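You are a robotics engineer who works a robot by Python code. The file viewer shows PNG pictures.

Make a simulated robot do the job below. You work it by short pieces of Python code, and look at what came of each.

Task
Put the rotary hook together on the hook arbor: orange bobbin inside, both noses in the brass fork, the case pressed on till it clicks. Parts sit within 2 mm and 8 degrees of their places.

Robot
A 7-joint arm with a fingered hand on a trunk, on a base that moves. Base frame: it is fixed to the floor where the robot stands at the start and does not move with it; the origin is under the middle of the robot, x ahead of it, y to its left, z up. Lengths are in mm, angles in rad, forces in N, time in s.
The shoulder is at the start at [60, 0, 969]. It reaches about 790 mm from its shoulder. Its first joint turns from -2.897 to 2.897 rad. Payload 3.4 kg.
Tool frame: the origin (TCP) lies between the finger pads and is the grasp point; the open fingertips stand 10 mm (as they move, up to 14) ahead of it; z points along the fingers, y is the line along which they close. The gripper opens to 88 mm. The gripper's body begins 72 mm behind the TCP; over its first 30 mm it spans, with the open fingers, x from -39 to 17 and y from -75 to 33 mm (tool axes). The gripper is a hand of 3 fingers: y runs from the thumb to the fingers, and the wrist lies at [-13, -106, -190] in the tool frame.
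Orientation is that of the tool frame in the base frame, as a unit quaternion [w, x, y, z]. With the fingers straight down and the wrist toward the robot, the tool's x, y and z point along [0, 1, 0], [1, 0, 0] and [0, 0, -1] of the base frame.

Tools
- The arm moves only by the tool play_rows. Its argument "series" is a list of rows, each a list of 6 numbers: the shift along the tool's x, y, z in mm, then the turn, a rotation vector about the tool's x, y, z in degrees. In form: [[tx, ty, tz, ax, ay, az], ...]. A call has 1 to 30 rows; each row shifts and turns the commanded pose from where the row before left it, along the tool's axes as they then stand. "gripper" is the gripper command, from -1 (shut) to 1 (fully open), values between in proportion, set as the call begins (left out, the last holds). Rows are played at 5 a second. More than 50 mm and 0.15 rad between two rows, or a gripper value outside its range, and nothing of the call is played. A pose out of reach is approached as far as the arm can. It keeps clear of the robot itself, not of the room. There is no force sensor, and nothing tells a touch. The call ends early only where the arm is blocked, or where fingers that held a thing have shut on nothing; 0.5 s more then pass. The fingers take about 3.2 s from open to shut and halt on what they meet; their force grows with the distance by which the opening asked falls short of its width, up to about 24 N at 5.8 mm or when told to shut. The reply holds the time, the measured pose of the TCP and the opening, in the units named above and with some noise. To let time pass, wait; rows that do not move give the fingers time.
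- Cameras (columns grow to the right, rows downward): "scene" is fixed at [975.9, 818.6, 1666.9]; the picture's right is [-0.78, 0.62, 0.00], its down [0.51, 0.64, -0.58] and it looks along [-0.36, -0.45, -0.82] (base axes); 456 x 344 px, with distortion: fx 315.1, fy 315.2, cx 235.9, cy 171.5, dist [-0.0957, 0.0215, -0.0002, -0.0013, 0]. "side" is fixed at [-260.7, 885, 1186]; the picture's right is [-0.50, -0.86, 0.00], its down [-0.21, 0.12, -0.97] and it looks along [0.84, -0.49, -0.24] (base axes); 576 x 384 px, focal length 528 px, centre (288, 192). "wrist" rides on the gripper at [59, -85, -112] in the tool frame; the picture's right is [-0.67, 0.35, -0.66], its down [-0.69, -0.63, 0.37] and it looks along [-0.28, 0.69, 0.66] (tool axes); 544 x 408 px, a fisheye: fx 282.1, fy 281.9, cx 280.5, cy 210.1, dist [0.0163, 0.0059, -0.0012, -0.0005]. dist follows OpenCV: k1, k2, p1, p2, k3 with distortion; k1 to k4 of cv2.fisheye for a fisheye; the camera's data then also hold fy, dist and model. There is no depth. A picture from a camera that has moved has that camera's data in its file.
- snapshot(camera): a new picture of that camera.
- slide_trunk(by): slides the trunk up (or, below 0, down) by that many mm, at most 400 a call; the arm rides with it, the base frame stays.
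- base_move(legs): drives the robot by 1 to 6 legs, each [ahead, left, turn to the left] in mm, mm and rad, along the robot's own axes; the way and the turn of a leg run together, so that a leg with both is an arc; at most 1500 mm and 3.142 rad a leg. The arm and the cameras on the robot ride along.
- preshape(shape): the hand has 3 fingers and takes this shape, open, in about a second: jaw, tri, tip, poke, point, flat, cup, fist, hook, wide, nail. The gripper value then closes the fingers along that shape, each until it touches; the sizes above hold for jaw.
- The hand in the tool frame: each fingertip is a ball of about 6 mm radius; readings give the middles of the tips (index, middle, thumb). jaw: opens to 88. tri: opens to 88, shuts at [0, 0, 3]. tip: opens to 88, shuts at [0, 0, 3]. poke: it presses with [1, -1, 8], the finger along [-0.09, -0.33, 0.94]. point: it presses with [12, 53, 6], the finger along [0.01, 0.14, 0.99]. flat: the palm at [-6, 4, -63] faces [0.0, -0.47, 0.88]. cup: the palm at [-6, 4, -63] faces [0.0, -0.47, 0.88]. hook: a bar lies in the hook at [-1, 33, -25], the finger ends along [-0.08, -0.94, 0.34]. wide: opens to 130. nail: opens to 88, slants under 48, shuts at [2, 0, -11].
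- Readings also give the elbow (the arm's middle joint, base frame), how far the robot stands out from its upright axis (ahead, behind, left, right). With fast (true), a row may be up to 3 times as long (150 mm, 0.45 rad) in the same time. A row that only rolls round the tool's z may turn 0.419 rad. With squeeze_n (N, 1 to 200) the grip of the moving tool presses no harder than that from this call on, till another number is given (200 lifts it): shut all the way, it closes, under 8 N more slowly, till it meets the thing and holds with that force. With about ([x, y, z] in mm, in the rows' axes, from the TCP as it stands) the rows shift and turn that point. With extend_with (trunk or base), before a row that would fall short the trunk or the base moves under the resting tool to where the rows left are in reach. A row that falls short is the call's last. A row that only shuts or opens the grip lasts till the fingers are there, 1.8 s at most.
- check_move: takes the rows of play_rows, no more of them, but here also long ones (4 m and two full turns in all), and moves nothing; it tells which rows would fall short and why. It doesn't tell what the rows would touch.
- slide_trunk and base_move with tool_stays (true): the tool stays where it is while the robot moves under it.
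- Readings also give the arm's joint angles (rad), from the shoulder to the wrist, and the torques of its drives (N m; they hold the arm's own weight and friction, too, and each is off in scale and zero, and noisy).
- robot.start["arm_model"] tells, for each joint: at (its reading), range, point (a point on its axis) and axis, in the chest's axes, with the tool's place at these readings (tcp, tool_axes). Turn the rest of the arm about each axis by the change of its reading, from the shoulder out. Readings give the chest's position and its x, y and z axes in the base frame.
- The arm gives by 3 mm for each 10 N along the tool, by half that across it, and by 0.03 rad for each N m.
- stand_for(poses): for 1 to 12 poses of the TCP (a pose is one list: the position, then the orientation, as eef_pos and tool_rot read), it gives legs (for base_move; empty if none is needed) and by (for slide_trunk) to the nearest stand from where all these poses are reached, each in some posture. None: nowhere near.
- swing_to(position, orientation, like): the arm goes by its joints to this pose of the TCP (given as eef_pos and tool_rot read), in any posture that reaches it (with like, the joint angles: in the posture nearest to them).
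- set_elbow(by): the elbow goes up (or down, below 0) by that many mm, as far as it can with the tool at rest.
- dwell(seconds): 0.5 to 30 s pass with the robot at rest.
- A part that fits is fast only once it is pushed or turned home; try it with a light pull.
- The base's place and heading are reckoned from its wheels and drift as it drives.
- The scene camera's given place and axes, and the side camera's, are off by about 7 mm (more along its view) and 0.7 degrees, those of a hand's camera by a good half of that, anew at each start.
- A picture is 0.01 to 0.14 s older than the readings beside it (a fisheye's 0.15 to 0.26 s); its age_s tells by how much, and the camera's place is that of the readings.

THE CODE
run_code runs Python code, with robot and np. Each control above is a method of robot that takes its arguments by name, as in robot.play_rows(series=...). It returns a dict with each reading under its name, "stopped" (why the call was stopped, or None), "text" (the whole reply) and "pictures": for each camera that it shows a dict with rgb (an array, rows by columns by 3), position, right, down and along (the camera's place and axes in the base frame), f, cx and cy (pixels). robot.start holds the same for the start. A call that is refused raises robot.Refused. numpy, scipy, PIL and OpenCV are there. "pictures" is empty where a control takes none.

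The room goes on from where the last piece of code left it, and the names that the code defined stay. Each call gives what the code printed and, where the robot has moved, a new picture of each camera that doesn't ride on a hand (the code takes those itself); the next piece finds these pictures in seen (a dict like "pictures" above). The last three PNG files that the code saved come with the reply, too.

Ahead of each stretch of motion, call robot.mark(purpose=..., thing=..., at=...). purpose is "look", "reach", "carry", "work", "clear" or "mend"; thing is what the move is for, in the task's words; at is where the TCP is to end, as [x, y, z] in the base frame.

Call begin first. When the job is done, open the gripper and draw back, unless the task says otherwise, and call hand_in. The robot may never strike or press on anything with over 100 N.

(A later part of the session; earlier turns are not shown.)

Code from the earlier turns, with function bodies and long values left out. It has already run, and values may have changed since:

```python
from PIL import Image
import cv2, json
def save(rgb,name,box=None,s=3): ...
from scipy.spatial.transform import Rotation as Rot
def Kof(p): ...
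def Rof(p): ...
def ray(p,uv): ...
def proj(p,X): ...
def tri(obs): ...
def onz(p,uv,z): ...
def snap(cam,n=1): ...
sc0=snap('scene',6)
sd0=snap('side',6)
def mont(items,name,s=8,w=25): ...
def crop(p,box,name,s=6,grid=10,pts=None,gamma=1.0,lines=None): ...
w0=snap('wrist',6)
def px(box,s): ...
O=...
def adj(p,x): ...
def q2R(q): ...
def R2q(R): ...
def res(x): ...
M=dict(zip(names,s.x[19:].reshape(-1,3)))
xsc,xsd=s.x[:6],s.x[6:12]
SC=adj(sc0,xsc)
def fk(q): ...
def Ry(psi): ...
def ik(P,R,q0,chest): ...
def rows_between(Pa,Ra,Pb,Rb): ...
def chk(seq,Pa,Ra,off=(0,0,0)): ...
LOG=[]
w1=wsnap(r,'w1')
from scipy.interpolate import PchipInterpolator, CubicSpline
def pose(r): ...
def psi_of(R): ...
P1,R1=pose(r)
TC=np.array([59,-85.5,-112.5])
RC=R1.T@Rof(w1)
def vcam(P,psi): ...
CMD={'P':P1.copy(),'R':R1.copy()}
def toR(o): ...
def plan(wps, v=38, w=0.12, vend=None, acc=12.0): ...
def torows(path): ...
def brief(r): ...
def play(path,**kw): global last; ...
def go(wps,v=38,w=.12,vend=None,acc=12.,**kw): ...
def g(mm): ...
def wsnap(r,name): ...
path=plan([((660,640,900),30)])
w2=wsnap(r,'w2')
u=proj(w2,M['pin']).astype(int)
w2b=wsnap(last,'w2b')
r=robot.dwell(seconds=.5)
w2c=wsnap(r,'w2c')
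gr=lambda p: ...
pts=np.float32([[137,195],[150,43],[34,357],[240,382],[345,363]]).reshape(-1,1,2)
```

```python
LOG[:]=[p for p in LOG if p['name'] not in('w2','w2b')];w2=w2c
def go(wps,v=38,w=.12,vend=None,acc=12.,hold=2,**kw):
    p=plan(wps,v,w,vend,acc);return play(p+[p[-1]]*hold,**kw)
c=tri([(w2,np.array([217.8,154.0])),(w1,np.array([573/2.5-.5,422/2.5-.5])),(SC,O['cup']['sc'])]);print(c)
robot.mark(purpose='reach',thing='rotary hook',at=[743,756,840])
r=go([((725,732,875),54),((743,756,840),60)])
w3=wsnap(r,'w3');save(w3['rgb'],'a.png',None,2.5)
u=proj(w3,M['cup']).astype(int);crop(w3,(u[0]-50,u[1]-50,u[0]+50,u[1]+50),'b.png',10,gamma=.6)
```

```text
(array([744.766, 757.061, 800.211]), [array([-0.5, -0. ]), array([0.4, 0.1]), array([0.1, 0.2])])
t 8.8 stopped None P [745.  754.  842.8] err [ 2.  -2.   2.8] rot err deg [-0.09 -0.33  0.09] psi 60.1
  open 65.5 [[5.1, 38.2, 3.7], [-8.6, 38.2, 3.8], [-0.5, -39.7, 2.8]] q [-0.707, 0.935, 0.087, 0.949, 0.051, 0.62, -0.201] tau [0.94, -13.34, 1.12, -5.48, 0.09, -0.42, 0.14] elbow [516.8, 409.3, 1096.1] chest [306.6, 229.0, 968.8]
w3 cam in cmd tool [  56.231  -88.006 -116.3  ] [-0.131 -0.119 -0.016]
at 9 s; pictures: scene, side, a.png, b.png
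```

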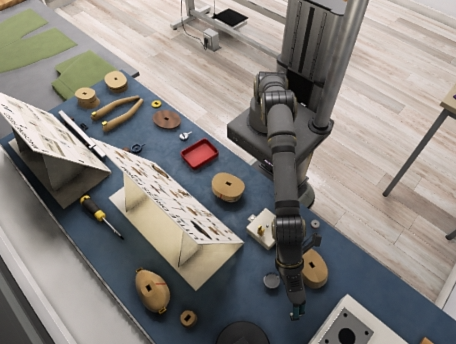

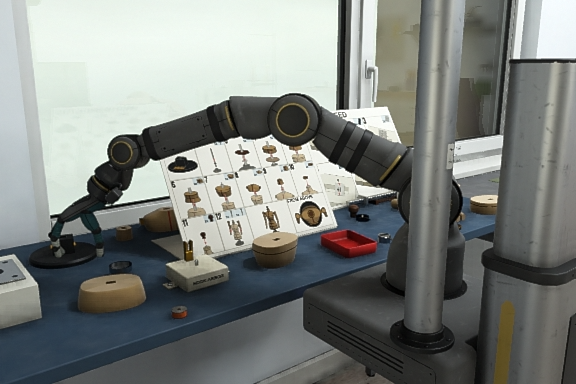

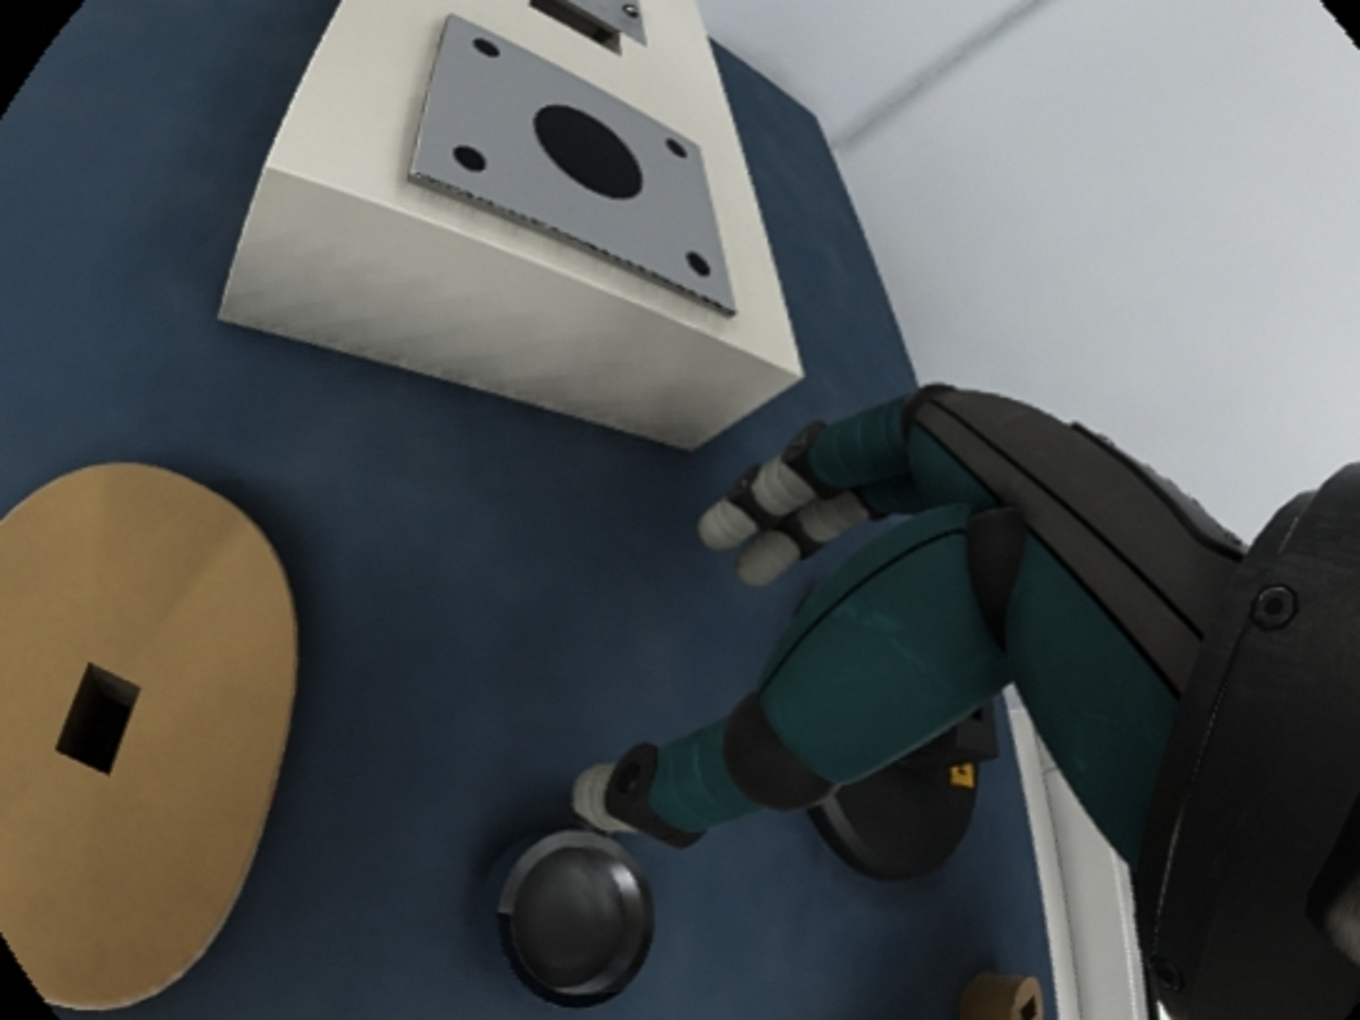

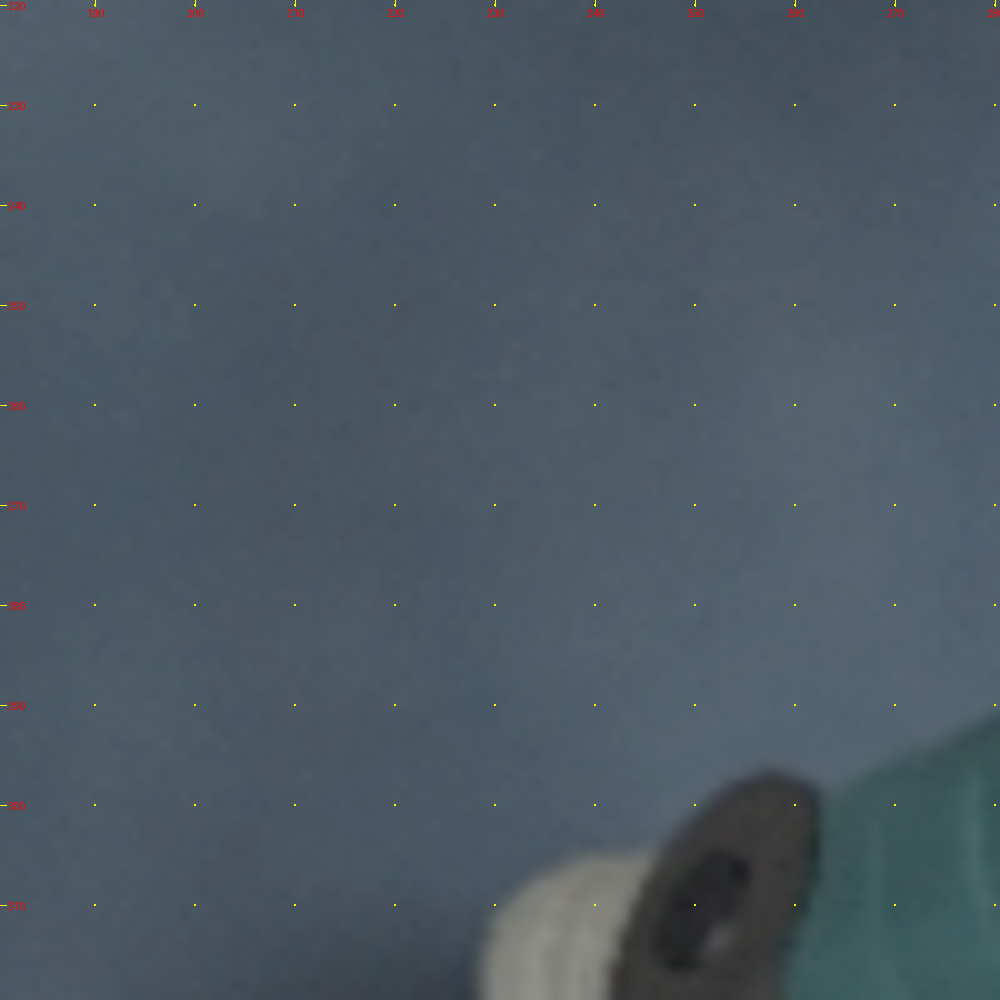

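```python
sc1=adj(snap('scene',4),xsc);sd1=adj(snap('side',4),xsd);w3b=snap('wrist',4)
print((cv2.calcOpticalFlowPyrLK(gr(w3),gr(w3b),np.float32([[[230,367]]]),None)[0]))
w3['rgb']=w3b['rgb']
crop(w3,(180,318,280,408),'a.png',11,gamma=.55)
im=[np.array(crop(p,(230,190,350,330),None,6)) for p in (sc0,sc1)];Image.fromarray(np.hstack(im)).save('b.png')
im=[np.array(crop(p,(40,230,240,320),None,7,gamma=.7)) for p in (sd0,sd1)];Image.fromarray(np.vstack(im)).save('c.png')
print(onz(w3,[230,367],801))
```

```text
[[[230.355 367.892]]]
[744.675 693.787 801.   ]
at 9 s; pictures: a.png, b.png, c.png
```

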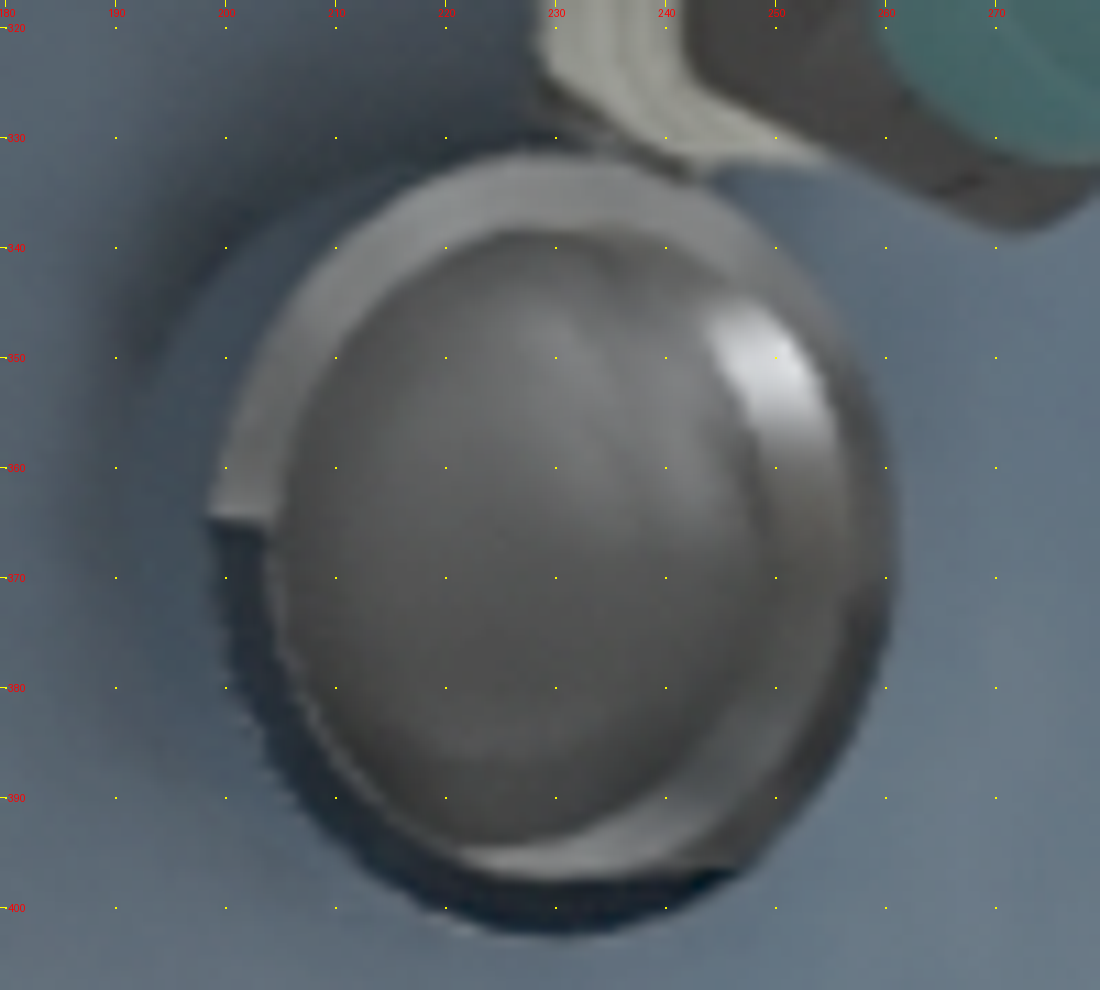

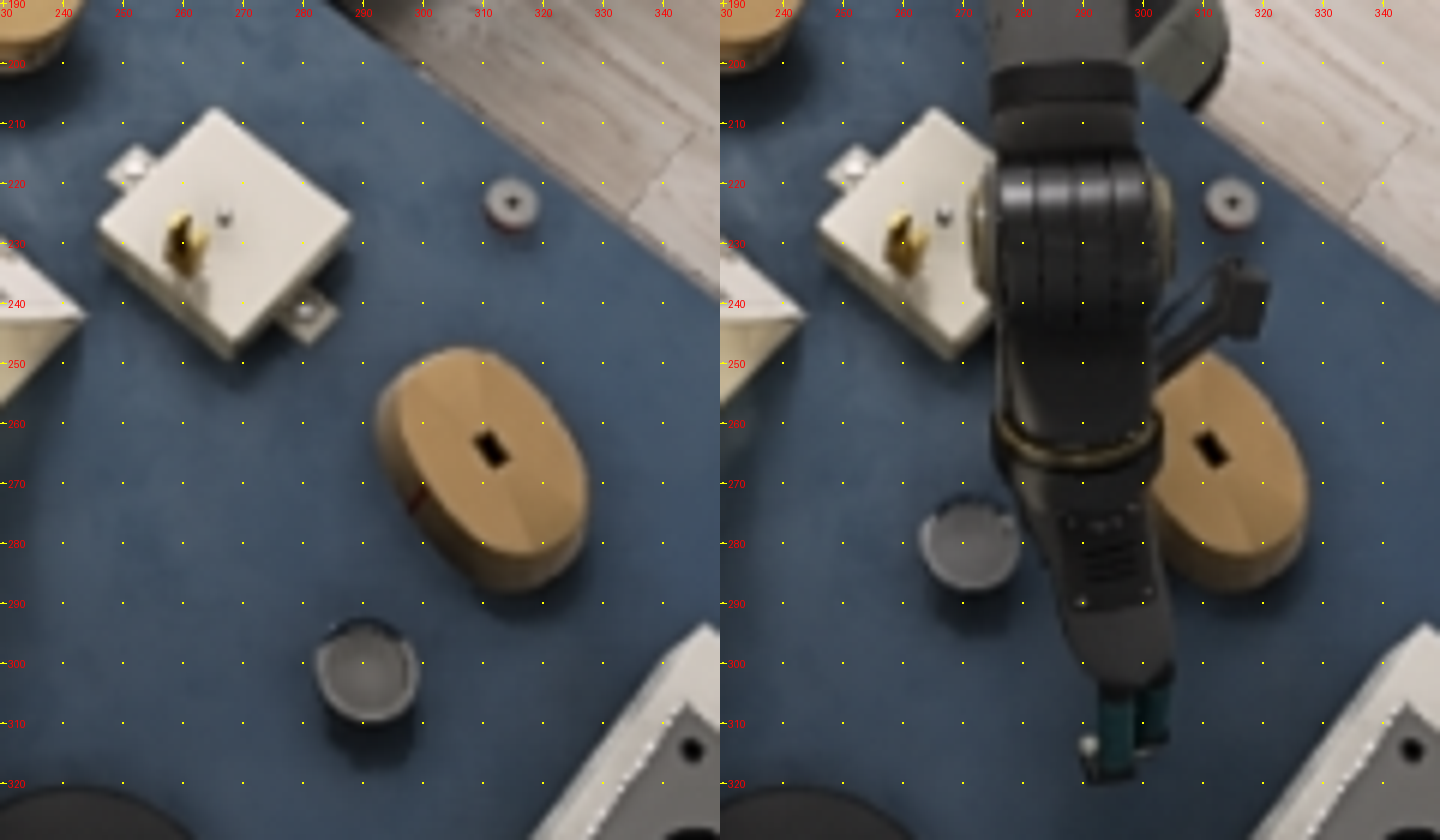

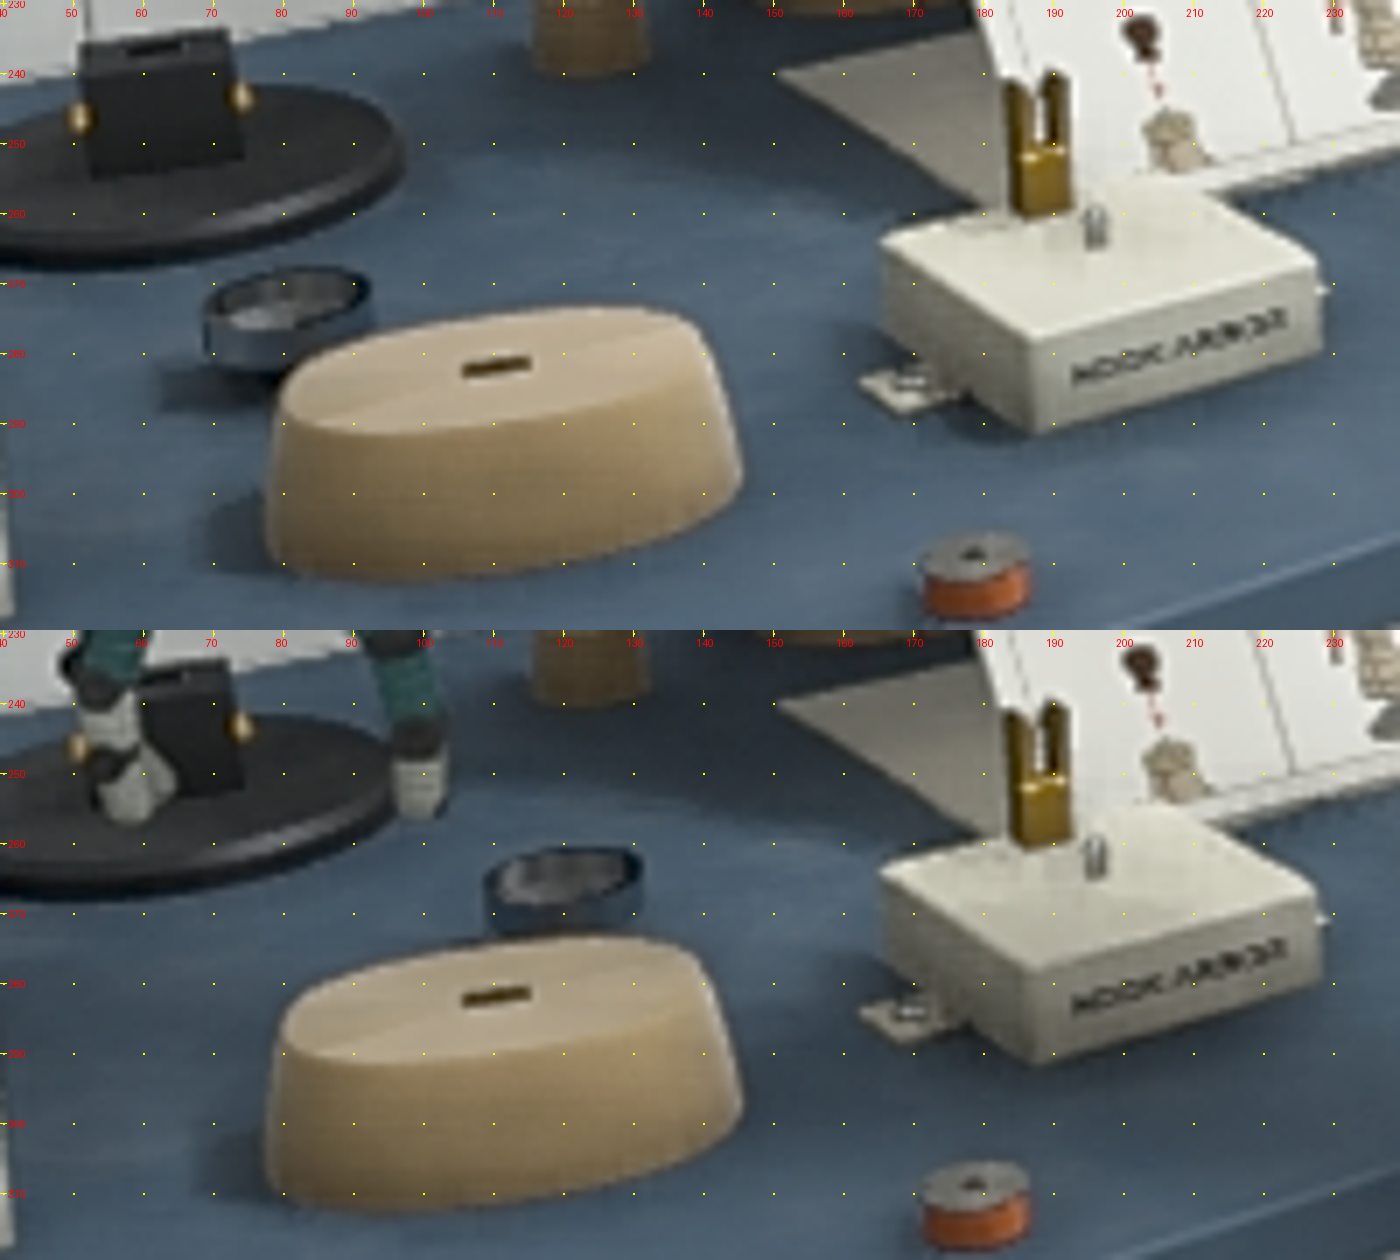

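```python
LOG.pop();w3c=wsnap(last,'w3');print(w3c['position'],w3['position'],w3b['position'])
pts=np.float32([[230,367],[39,287],[188,63],[279,105]]).reshape(-1,1,2)
print((cv2.calcOpticalFlowPyrLK(gr(w3b),gr(w3c),pts,None)[0]-pts).reshape(-1,2))
w3=w3c;w3['rgb']=snap('wrist',4)['rgb']
def sphere(p,c,rad,n=40):
    d=c-p['position'];d/=np.linalg.norm(d);a=np.cross(d,[0.1,0.2,1]);a/=np.linalg.norm(a);b=np.cross(d,a);t=np.linspace(0,2*np.pi,n)[:,None]
    return proj(p,c+rad*(np.cos(t)*a+np.sin(t)*b))
tc=vcam([0,0,0],np.eye(3))
im=[np.array(crop(p,(210,180,340,365),None,5,gamma=.6,lines=[sphere(tc,np.array(f),6) for f in p['r']['fingertips']])) for p in (w1,w3)]
Image.fromarray(np.hstack(im)).save('a.png')
crop(w3,(70,0,340,200),'b.png',5);crop(w2,(60,0,340,220),'c.png',5)
```

```text
w3 cam in cmd tool [  56.231  -88.006 -116.3  ] [-0.131 -0.119 -0.016]
[650.3 707.9 956.3] [650.3 707.9 956.3] [650.3 707.9 956.3]
[[-0.043  0.266]
 [-0.029  0.045]
 [ 0.     0.008]
 [-0.005  0.012]]
at 9 s; pictures: a.png, b.png, c.png
```

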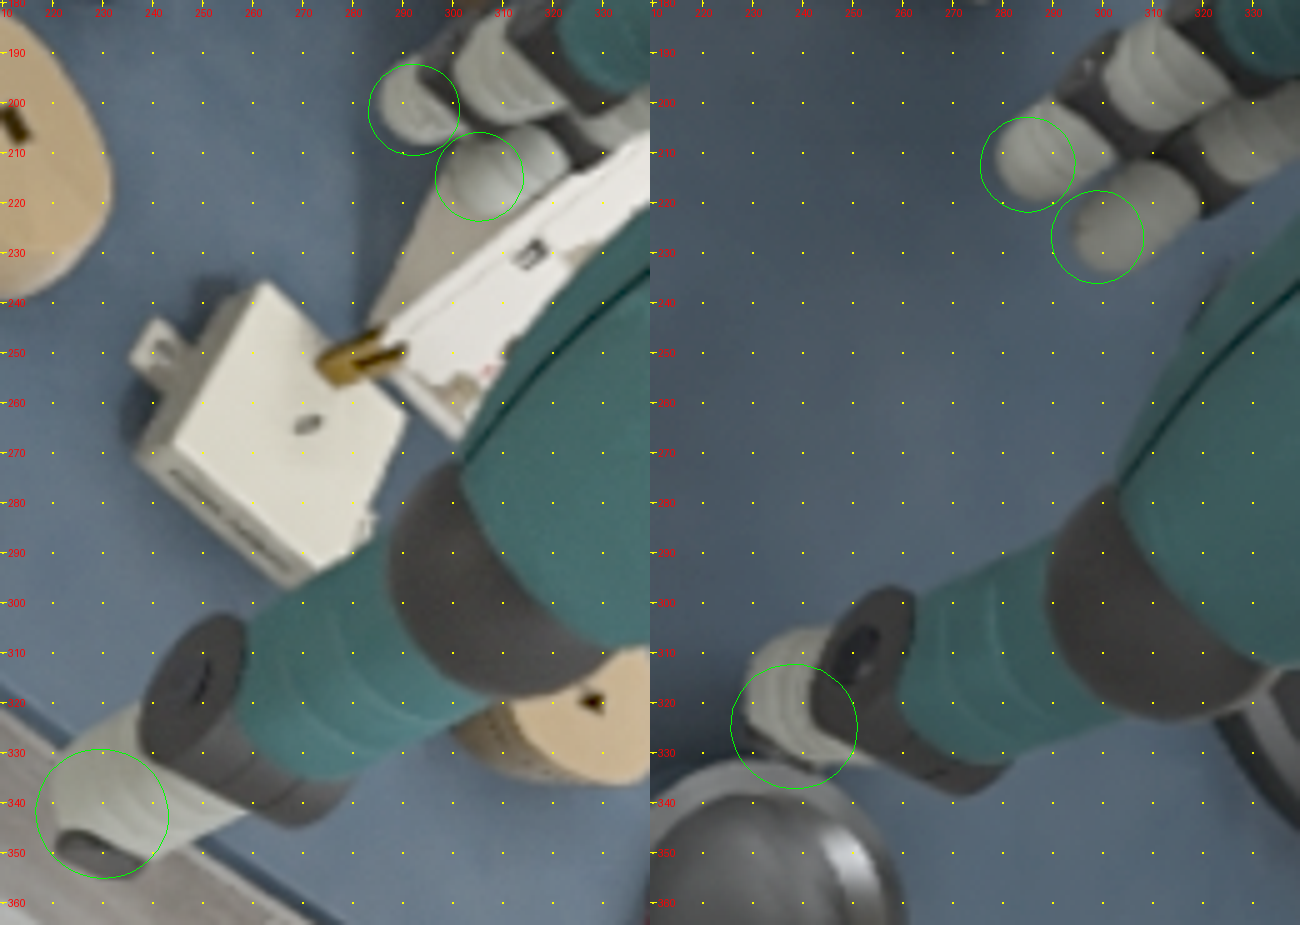

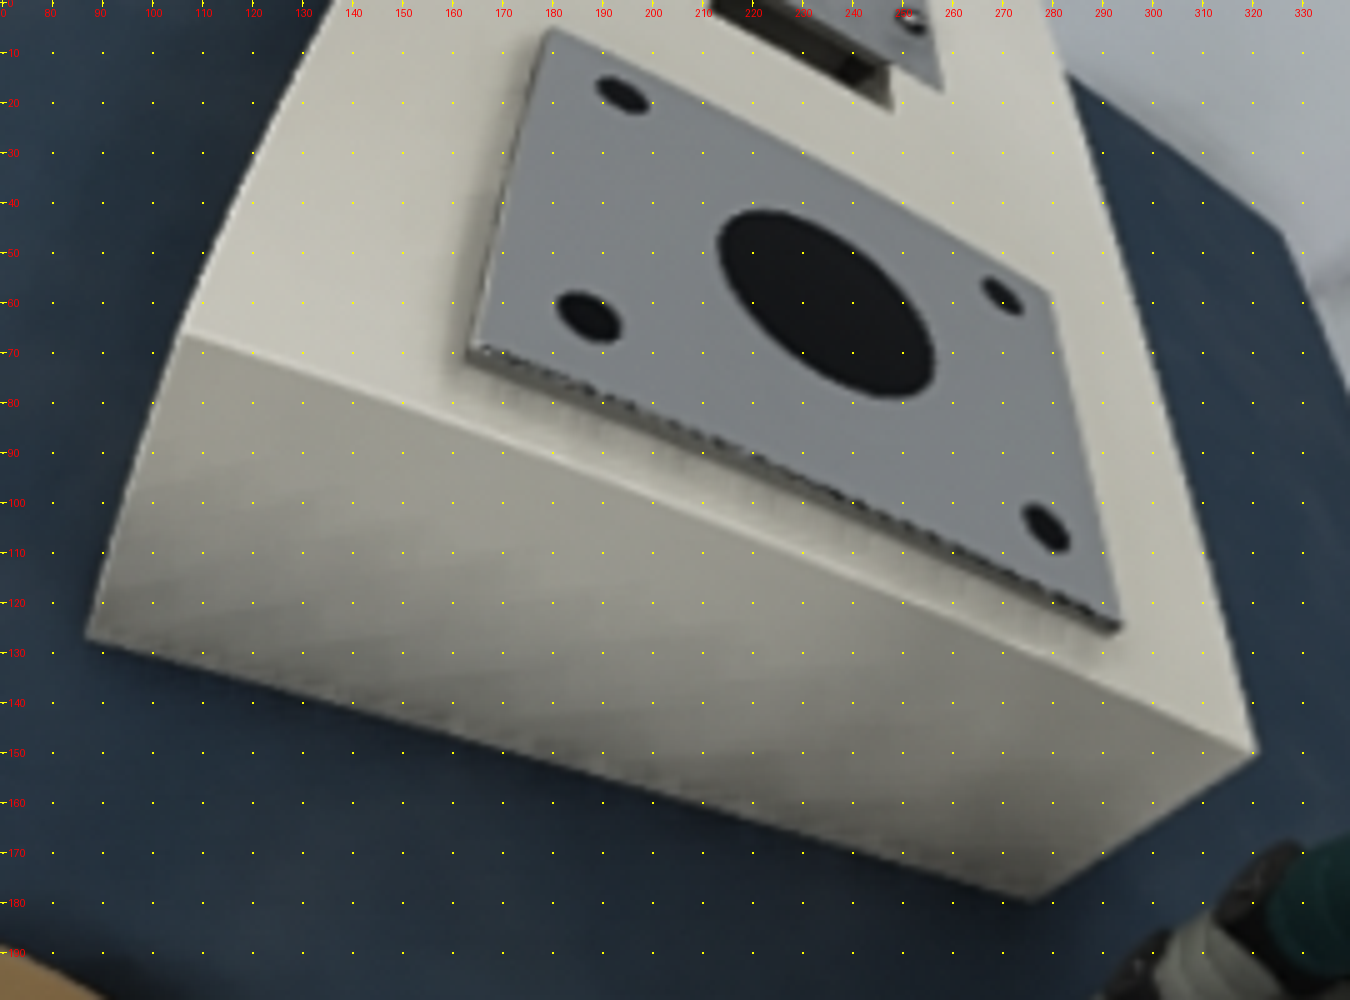

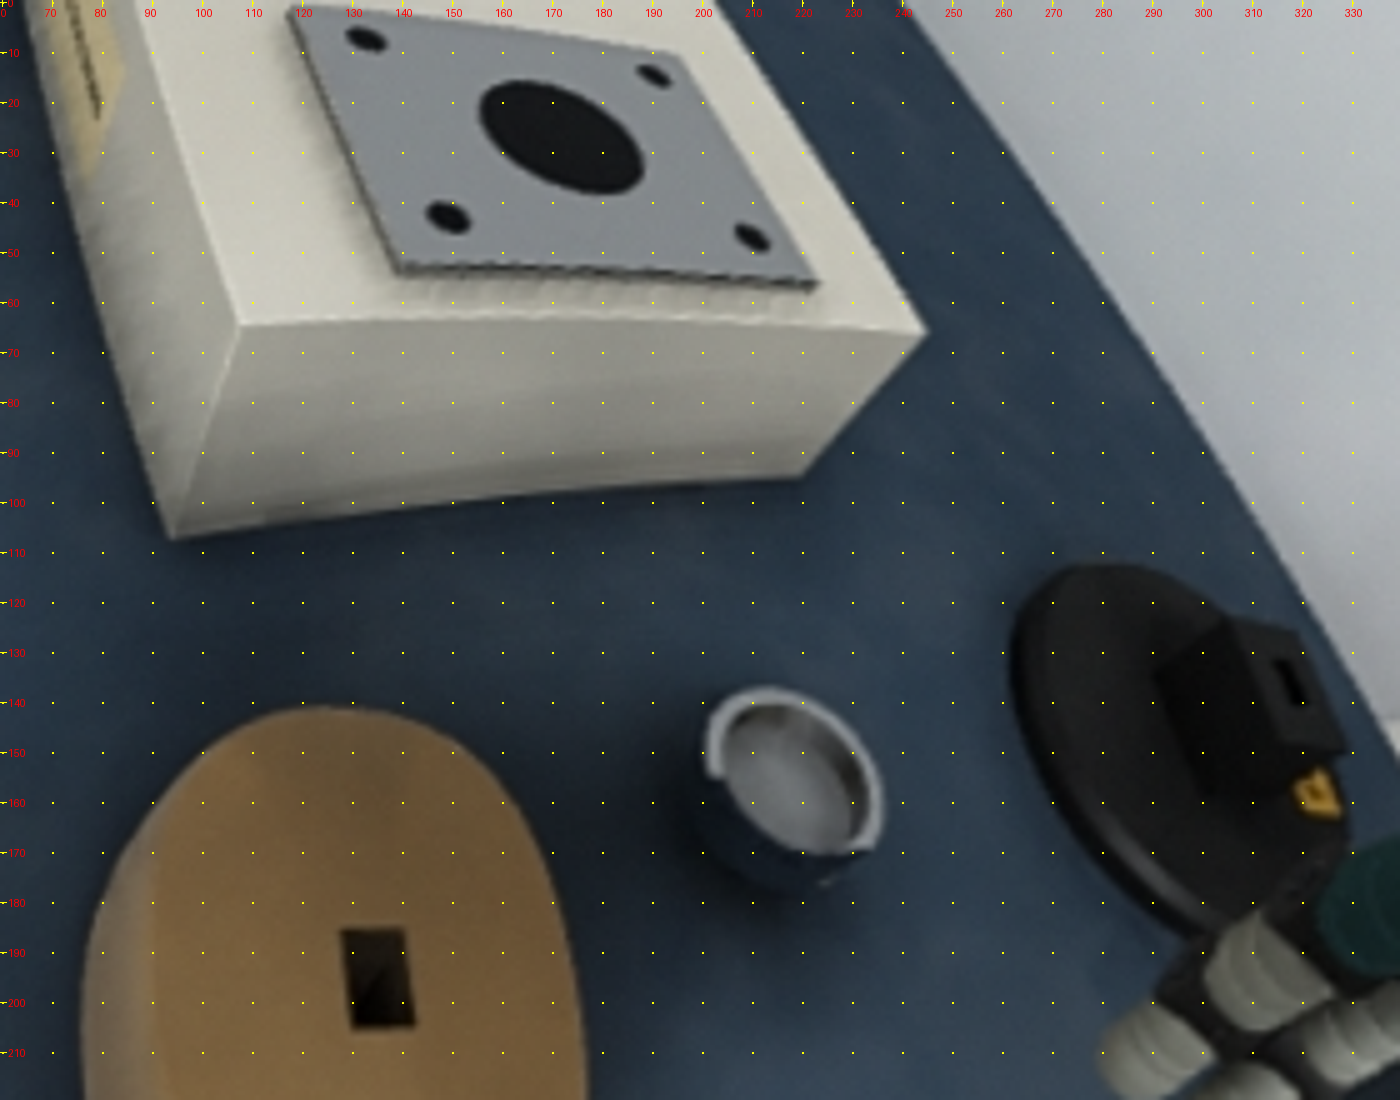

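```python
from scipy.ndimage import map_coordinates, gaussian_filter, gaussian_filter1d
PAR={};PRI={};VIEW={};TERM={}
def par(n,v,sig): PAR[n]=np.array(v,float).ravel();PRI[n]=(PAR[n].copy(),np.broadcast_to(np.array(sig,float),PAR[n].shape).copy())
def addview(n,p,kind='w',sig=(.8,.003)):
    p=dict(p);p['kind']=kind;p['R0']=Rof(p);p['lin']=(p['rgb']/255.)**1.0*255;VIEW[n]=p
    if kind=='w': par('v_'+n,np.zeros(6),[sig[0]]*3+[sig[1]]*3)
def rv(v): return cv2.Rodrigues(np.array(v,float))[0]
def cam(n,X=None):
    X=PAR if X is None else X
    p=VIEW[n];q=dict(p);R=p['R0'];t=p['position']
    if p['kind']=='w':
        h=X['he'];t=t+R@h[:3];R=R@rv(h[3:]);x=X['v_'+n]
    else: x=X[p['kind']]
    R=rv(x[3:])@R;q['position']=t+x[:3];q['right'],q['down'],q['along']=R.T;return q
class Rec(dict):
    def __init__(s,d): super().__init__(d);s.used=set()
    def __getitem__(s,k): s.used.add(k);return super().__getitem__(k)
def solve(free=None,terms=None,it=6,verbose=False):
    free=list(PAR) if free is None else free;idx={};o=0
    for n in free: idx[n]=o;o+=len(PAR[n])
    for _ in range(it):
        H=np.zeros((o,o));b=np.zeros(o)
        for n in free:
            i=np.arange(len(PAR[n]))+idx[n];H[i,i]+=1/PRI[n][1]**2;b[i]-=(PAR[n]-PRI[n][0])/PRI[n][1]**2
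        for k,(f,sig,wt) in TERM.items():
            if terms is not None and not terms(k): continue
            X=Rec(PAR);r0=f(X);us=[n for n in X.used if n in idx]
            if not us or len(r0)==0: continue
            J=[];I=[]
            for n in us:
                for j in range(len(PAR[n])):
                    Y=dict(PAR);Y[n]=PAR[n].copy();e=1e-5;Y[n][j]+=e;J.append((f(Y)-r0)/e);I.append(idx[n]+j)
            J=np.array(J).T;w=wt/sig**2/(1+(r0/(1.5*sig))**2)
            H[np.ix_(I,I)]+=J.T@(J*w[:,None]);b[I]-=J.T@(w*r0)
        d=np.linalg.solve(H,b)
        for n in free: PAR[n]=PAR[n]+d[idx[n]:idx[n]+len(PAR[n])]
    sd=np.sqrt(np.diag(np.linalg.inv(H)));return {n:sd[idx[n]:idx[n]+len(PAR[n])] for n in free}
def point(v,name,f,uv,sig=.4):
    uv=np.array(uv,float);TERM[(v,name)]=(lambda X:proj(cam(v,X),f(X))-uv,sig,1.)
HAND=np.zeros((408,544),np.uint8)
cv2.fillPoly(HAND,[(np.array([[545,870],[550,800],[570,760],[640,730],[720,705],[755,660],[770,610],[730,590],[690,540],[700,490],[750,450],[810,410],[900,390],[930,372],[1080,410],[1245,530],[1310,460],[1360,450],[1360,1020],[1140,1020],[1125,880],[1050,780],[1005,690],[870,780],[790,820],[710,840],[690,875],[630,880],[580,900]])/2.5).astype(np.int32)],1)
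CUR={};EDG={}
def edge(v,name,f,pol=0,mask=True,sig=.3,thr=3.,excl=None): CUR[(v,name)]=dict(f=f,pol=pol,mask=mask,sig=sig,thr=thr,excl=excl)
def measure(rng=2.,sel=None):
    for (v,name),c in CUR.items():
        if sel is not None and not sel((v,name)): continue
        p=cam(v);f=c['f'];uv=proj(p,f(PAR,p));t=np.gradient(uv,axis=0);ln=np.linalg.norm(t,axis=1);t/=ln[:,None];n=np.c_[-t[:,1],t[:,0]]
        s=np.arange(-rng-1,rng+1.01,.1);prof=0
        for o in(-.7,0,.7):
            q=uv[:,None]+n[:,None]*s[None,:,None]+o*t[:,None]
            prof=prof+np.stack([map_coordinates(p['lin'][...,k],[q[...,1],q[...,0]],order=1,mode='nearest') for k in range(3)],-1)/3
        d=gaussian_filter1d(prof,6,axis=1,order=1,mode='nearest')*10;m=np.linalg.norm(d,axis=2)/1.73
        if c['pol']: m=m*(np.sign(d.sum(2))==c['pol'])
        m=m[:,10:-10];s=s[10:-10];j=m.argmax(1);q=uv+n*s[j][:,None];h,w=p['rgb'].shape[:2]
        ok=(j>0)&(j<len(s)-1)&(m.max(1)>c['thr'])&(q[:,0]>2)&(q[:,0]<w-3)&(q[:,1]>2)&(q[:,1]<h-3)
        if p['kind']=='w' and c['mask']: ok&=HAND[np.clip(q[:,1],0,h-1).astype(int),np.clip(q[:,0],0,w-1).astype(int)]==0
        for (a,b_,r_) in (c['excl'] or [])+(p.get('excl',[]) if c['mask'] else []): ok&=np.hypot(uv[:,0]-a,uv[:,1]-b_)>r_
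        EDG[(v,name)]=q[ok]
        def fn(X,v=v,f=f,q=q,n=n,ok=ok):
            p=cam(v,X);return ((proj(p,f(X,p))-q)*n).sum(1)[ok]
        TERM[(v,name)]=(fn,c['sig'],min(1,np.median(ln)/4))
def show(v,box,name,s=8,gamma=.7,extra=(),cur=True):
    p=cam(v);ks=[k for k in CUR if k[0]==v and cur]
    pts=[EDG[k] for k in ks if k in EDG]
    return crop(p,box,name,s,gamma=gamma,lines=[proj(p,CUR[k]['f'](PAR,p)) for k in ks]+[proj(p,e) for e in extra],pts=np.vstack(pts) if pts else None)
def Rz(a): return np.array([[np.cos(a),-np.sin(a),0],[np.sin(a),np.cos(a),0],[0,0,1]])
def boxpt(X,n,sx,sy,top):
    b=X[n];return np.array([b[0],b[1],b[5] if top else X['zt'][0]])+Rz(b[2])@[sx*b[3],sy*b[4],0]
def boxedge(n,a,b,lo=.08,hi=.92,N=24):
    t=np.linspace(lo,hi,N)[:,None];return lambda X,p:boxpt(X,n,*a)*(1-t)+boxpt(X,n,*b)*t
def boxsil(v,n,bottom=True):
    p=cam(v);b=PAR[n];c=Rz(b[2]).T@(p['position']-[b[0],b[1],0])
    cs=[(-1,-1),(1,-1),(1,1),(-1,1)];vis=[c[1]<-b[4],c[0]>b[3],c[1]>b[4],c[0]<-b[3]]
    for i in range(4):
        a,b2=cs[i],cs[(i+1)%4]
        if not vis[i]: edge(v,f'{n}t{i}',boxedge(n,a+(1,),b2+(1,)),thr=12)
        elif bottom: edge(v,f'{n}b{i}',boxedge(n,a+(0,),b2+(0,)),thr=10,sig=.5)
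        if vis[i]!=vis[i-1]: edge(v,f'{n}v{i}',boxedge(n,a+(0,),a+(1,),.2,.85,10),thr=10)
def circ(c,r,a0=0,a1=360,N=60,R=None):
    a=np.radians(np.linspace(a0,a1,N));q=np.c_[r*np.cos(a),r*np.sin(a),0*a];return np.array(c)+(q if R is None else q@R.T)
par('he',np.zeros(6),[2.5]*3+[.005]*3);par('sc',np.zeros(6),[8]*3+[.01]*3);par('sd',np.zeros(6),[8]*3+[.01]*3);PAR['sc']=xsc.copy();PAR['sd']=xsd.copy()
par('zt',[781],5);par('arb',[652,557.5,.135,45,45,808],[5,5,.05,2,2,5]);par('pl',[710.5,904,.135,40,31,845,5,22],[5,5,.05,2,2,5,1,3])
addview('sc0',sc0,'sc');addview('sd0',sd0,'sd');addview('w0',w0,sig=(4,.008));addview('w1',w1,sig=(1.5,.004));addview('w2',w2);addview('w3',w3)
for n,k in(('sc1',sc1),('sd1',sd1)): addview(n,dict({'sc1':sc0,'sd1':sd0}[n],rgb=snap({'sc1':'scene','sd1':'side'}[n],4)['rgb']),n[:2])
for n in O:
    if n in('thumb','index','cup','pin','bedc','b1BL') or n[0] in 'ah': continue
    par('p_'+n,M[n],20)
    for c,uv in O[n].items(): point(c+'0',n,lambda X,n=n:X['p_'+n],uv,.5)
def hole(X,sx,sy): return boxpt(X,'pl',sx,sy,1)
F=px((0,0),2.5);G=px((70,0),5);H_=px((60,0),5)
for v,obs in {'w1':[F(462,321),F(519,282),F(408,265),F(470,230)],'w2':[H_(448,217),H_(752,238),H_(366,39),H_(653,75)],'w3':[G(589,317),G(1046,528),G(622,95),G(1002,296)],'sc0':[O[k]['sc'] for k in('h1','h2','h3')],'sd0':[O[k]['sd'] for k in('h1','h2')],'w0':[O[k]['w'] for k in('h1','h2','h3')]}.items():
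    for s_,uv in zip([(-1,-1),(1,-1),(-1,1),(1,1)],obs): point(v,'hole%d%d'%s_,lambda X,s_=s_:hole(X,*s_),uv,.3)
for v,n,uv in [('w1','wood2',F(531,511)),('w2','wood2',H_(377,978)),('w3','wood2',F(99,717)),('w1','bob',F(499,704)),('w2','bob',F(85,893)+[-1.35,0]),('w1','wood1',F(821,801)),('w1','neck',F(773,430)),('w1','wood3',F(1096,964))]:
    point(v,n,lambda X,n=n:X['p_'+n],uv,.5)
solve()
for v in('sc0','sd0','w0','w1','w2'): boxsil(v,'arb')
for v in('w1','w2','w3'):
    edge(v,'big',lambda X,p:circ(hole(X,0,0),X['pl'][7]))
    for s_ in [(-1,-1),(1,-1),(-1,1),(1,1)]: edge(v,'hc%d%d'%s_,lambda X,p,s_=s_:circ(hole(X,*s_),X['pl'][6],N=24))
for rng in(3,2,1.2): measure(rng);sd=solve(it=4)
for k in['he','sc','sd','zt','arb','pl','v_w0','v_w1','v_w2','v_w3','p_bob','p_wood2']: print(k,PAR[k],sd[k])
show('w2',(140,295,320,408),'a.png',8);show('w1',(220,220,320,310),'b.png',10);show('sd0',(155,230,240,300),'c.png',12)
```

```text
he [-0.434  1.847  0.499  0.005  0.002 -0.   ] [1.597 1.491 1.562 0.003 0.002 0.003]
sc [ -4.526 -11.215  -7.975   0.007  -0.004  -0.002] [4.149 3.219 3.198 0.003 0.004 0.003]
sd [-4.085  1.27   4.41  -0.002 -0.003 -0.001] [3.188 3.421 3.643 0.003 0.003 0.003]
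zt [782.48] [1.843]
arb [651.724 556.964   0.14   44.657  44.65  809.546] [1.589 1.633 0.004 0.234 0.199 1.825]
pl [710.053 902.378   0.136  39.802  30.897 844.917   4.653  20.605] [1.54  1.453 0.004 0.168 0.148 1.833 0.055 0.094]
v_w0 [-1.236  0.413 -0.039 -0.001  0.     0.005] [2.212 2.427 2.63  0.003 0.004 0.003]
v_w1 [-0.933 -0.79   0.405  0.    -0.     0.   ] [1.162 1.223 1.113 0.002 0.003 0.002]
v_w2 [-0.023  0.744 -0.064  0.001 -0.     0.   ] [0.626 0.627 0.592 0.002 0.002 0.002]
v_w3 [ 0.468 -0.395 -0.183  0.    -0.001 -0.   ] [0.694 0.685 0.631 0.002 0.002 0.002]
p_bob [524.778 636.65  792.073] [1.477 1.522 1.939]
p_wood2 [635.968 721.573 816.474] [1.43  1.447 1.882]
at 9 s; pictures: a.png, b.png, c.png
```

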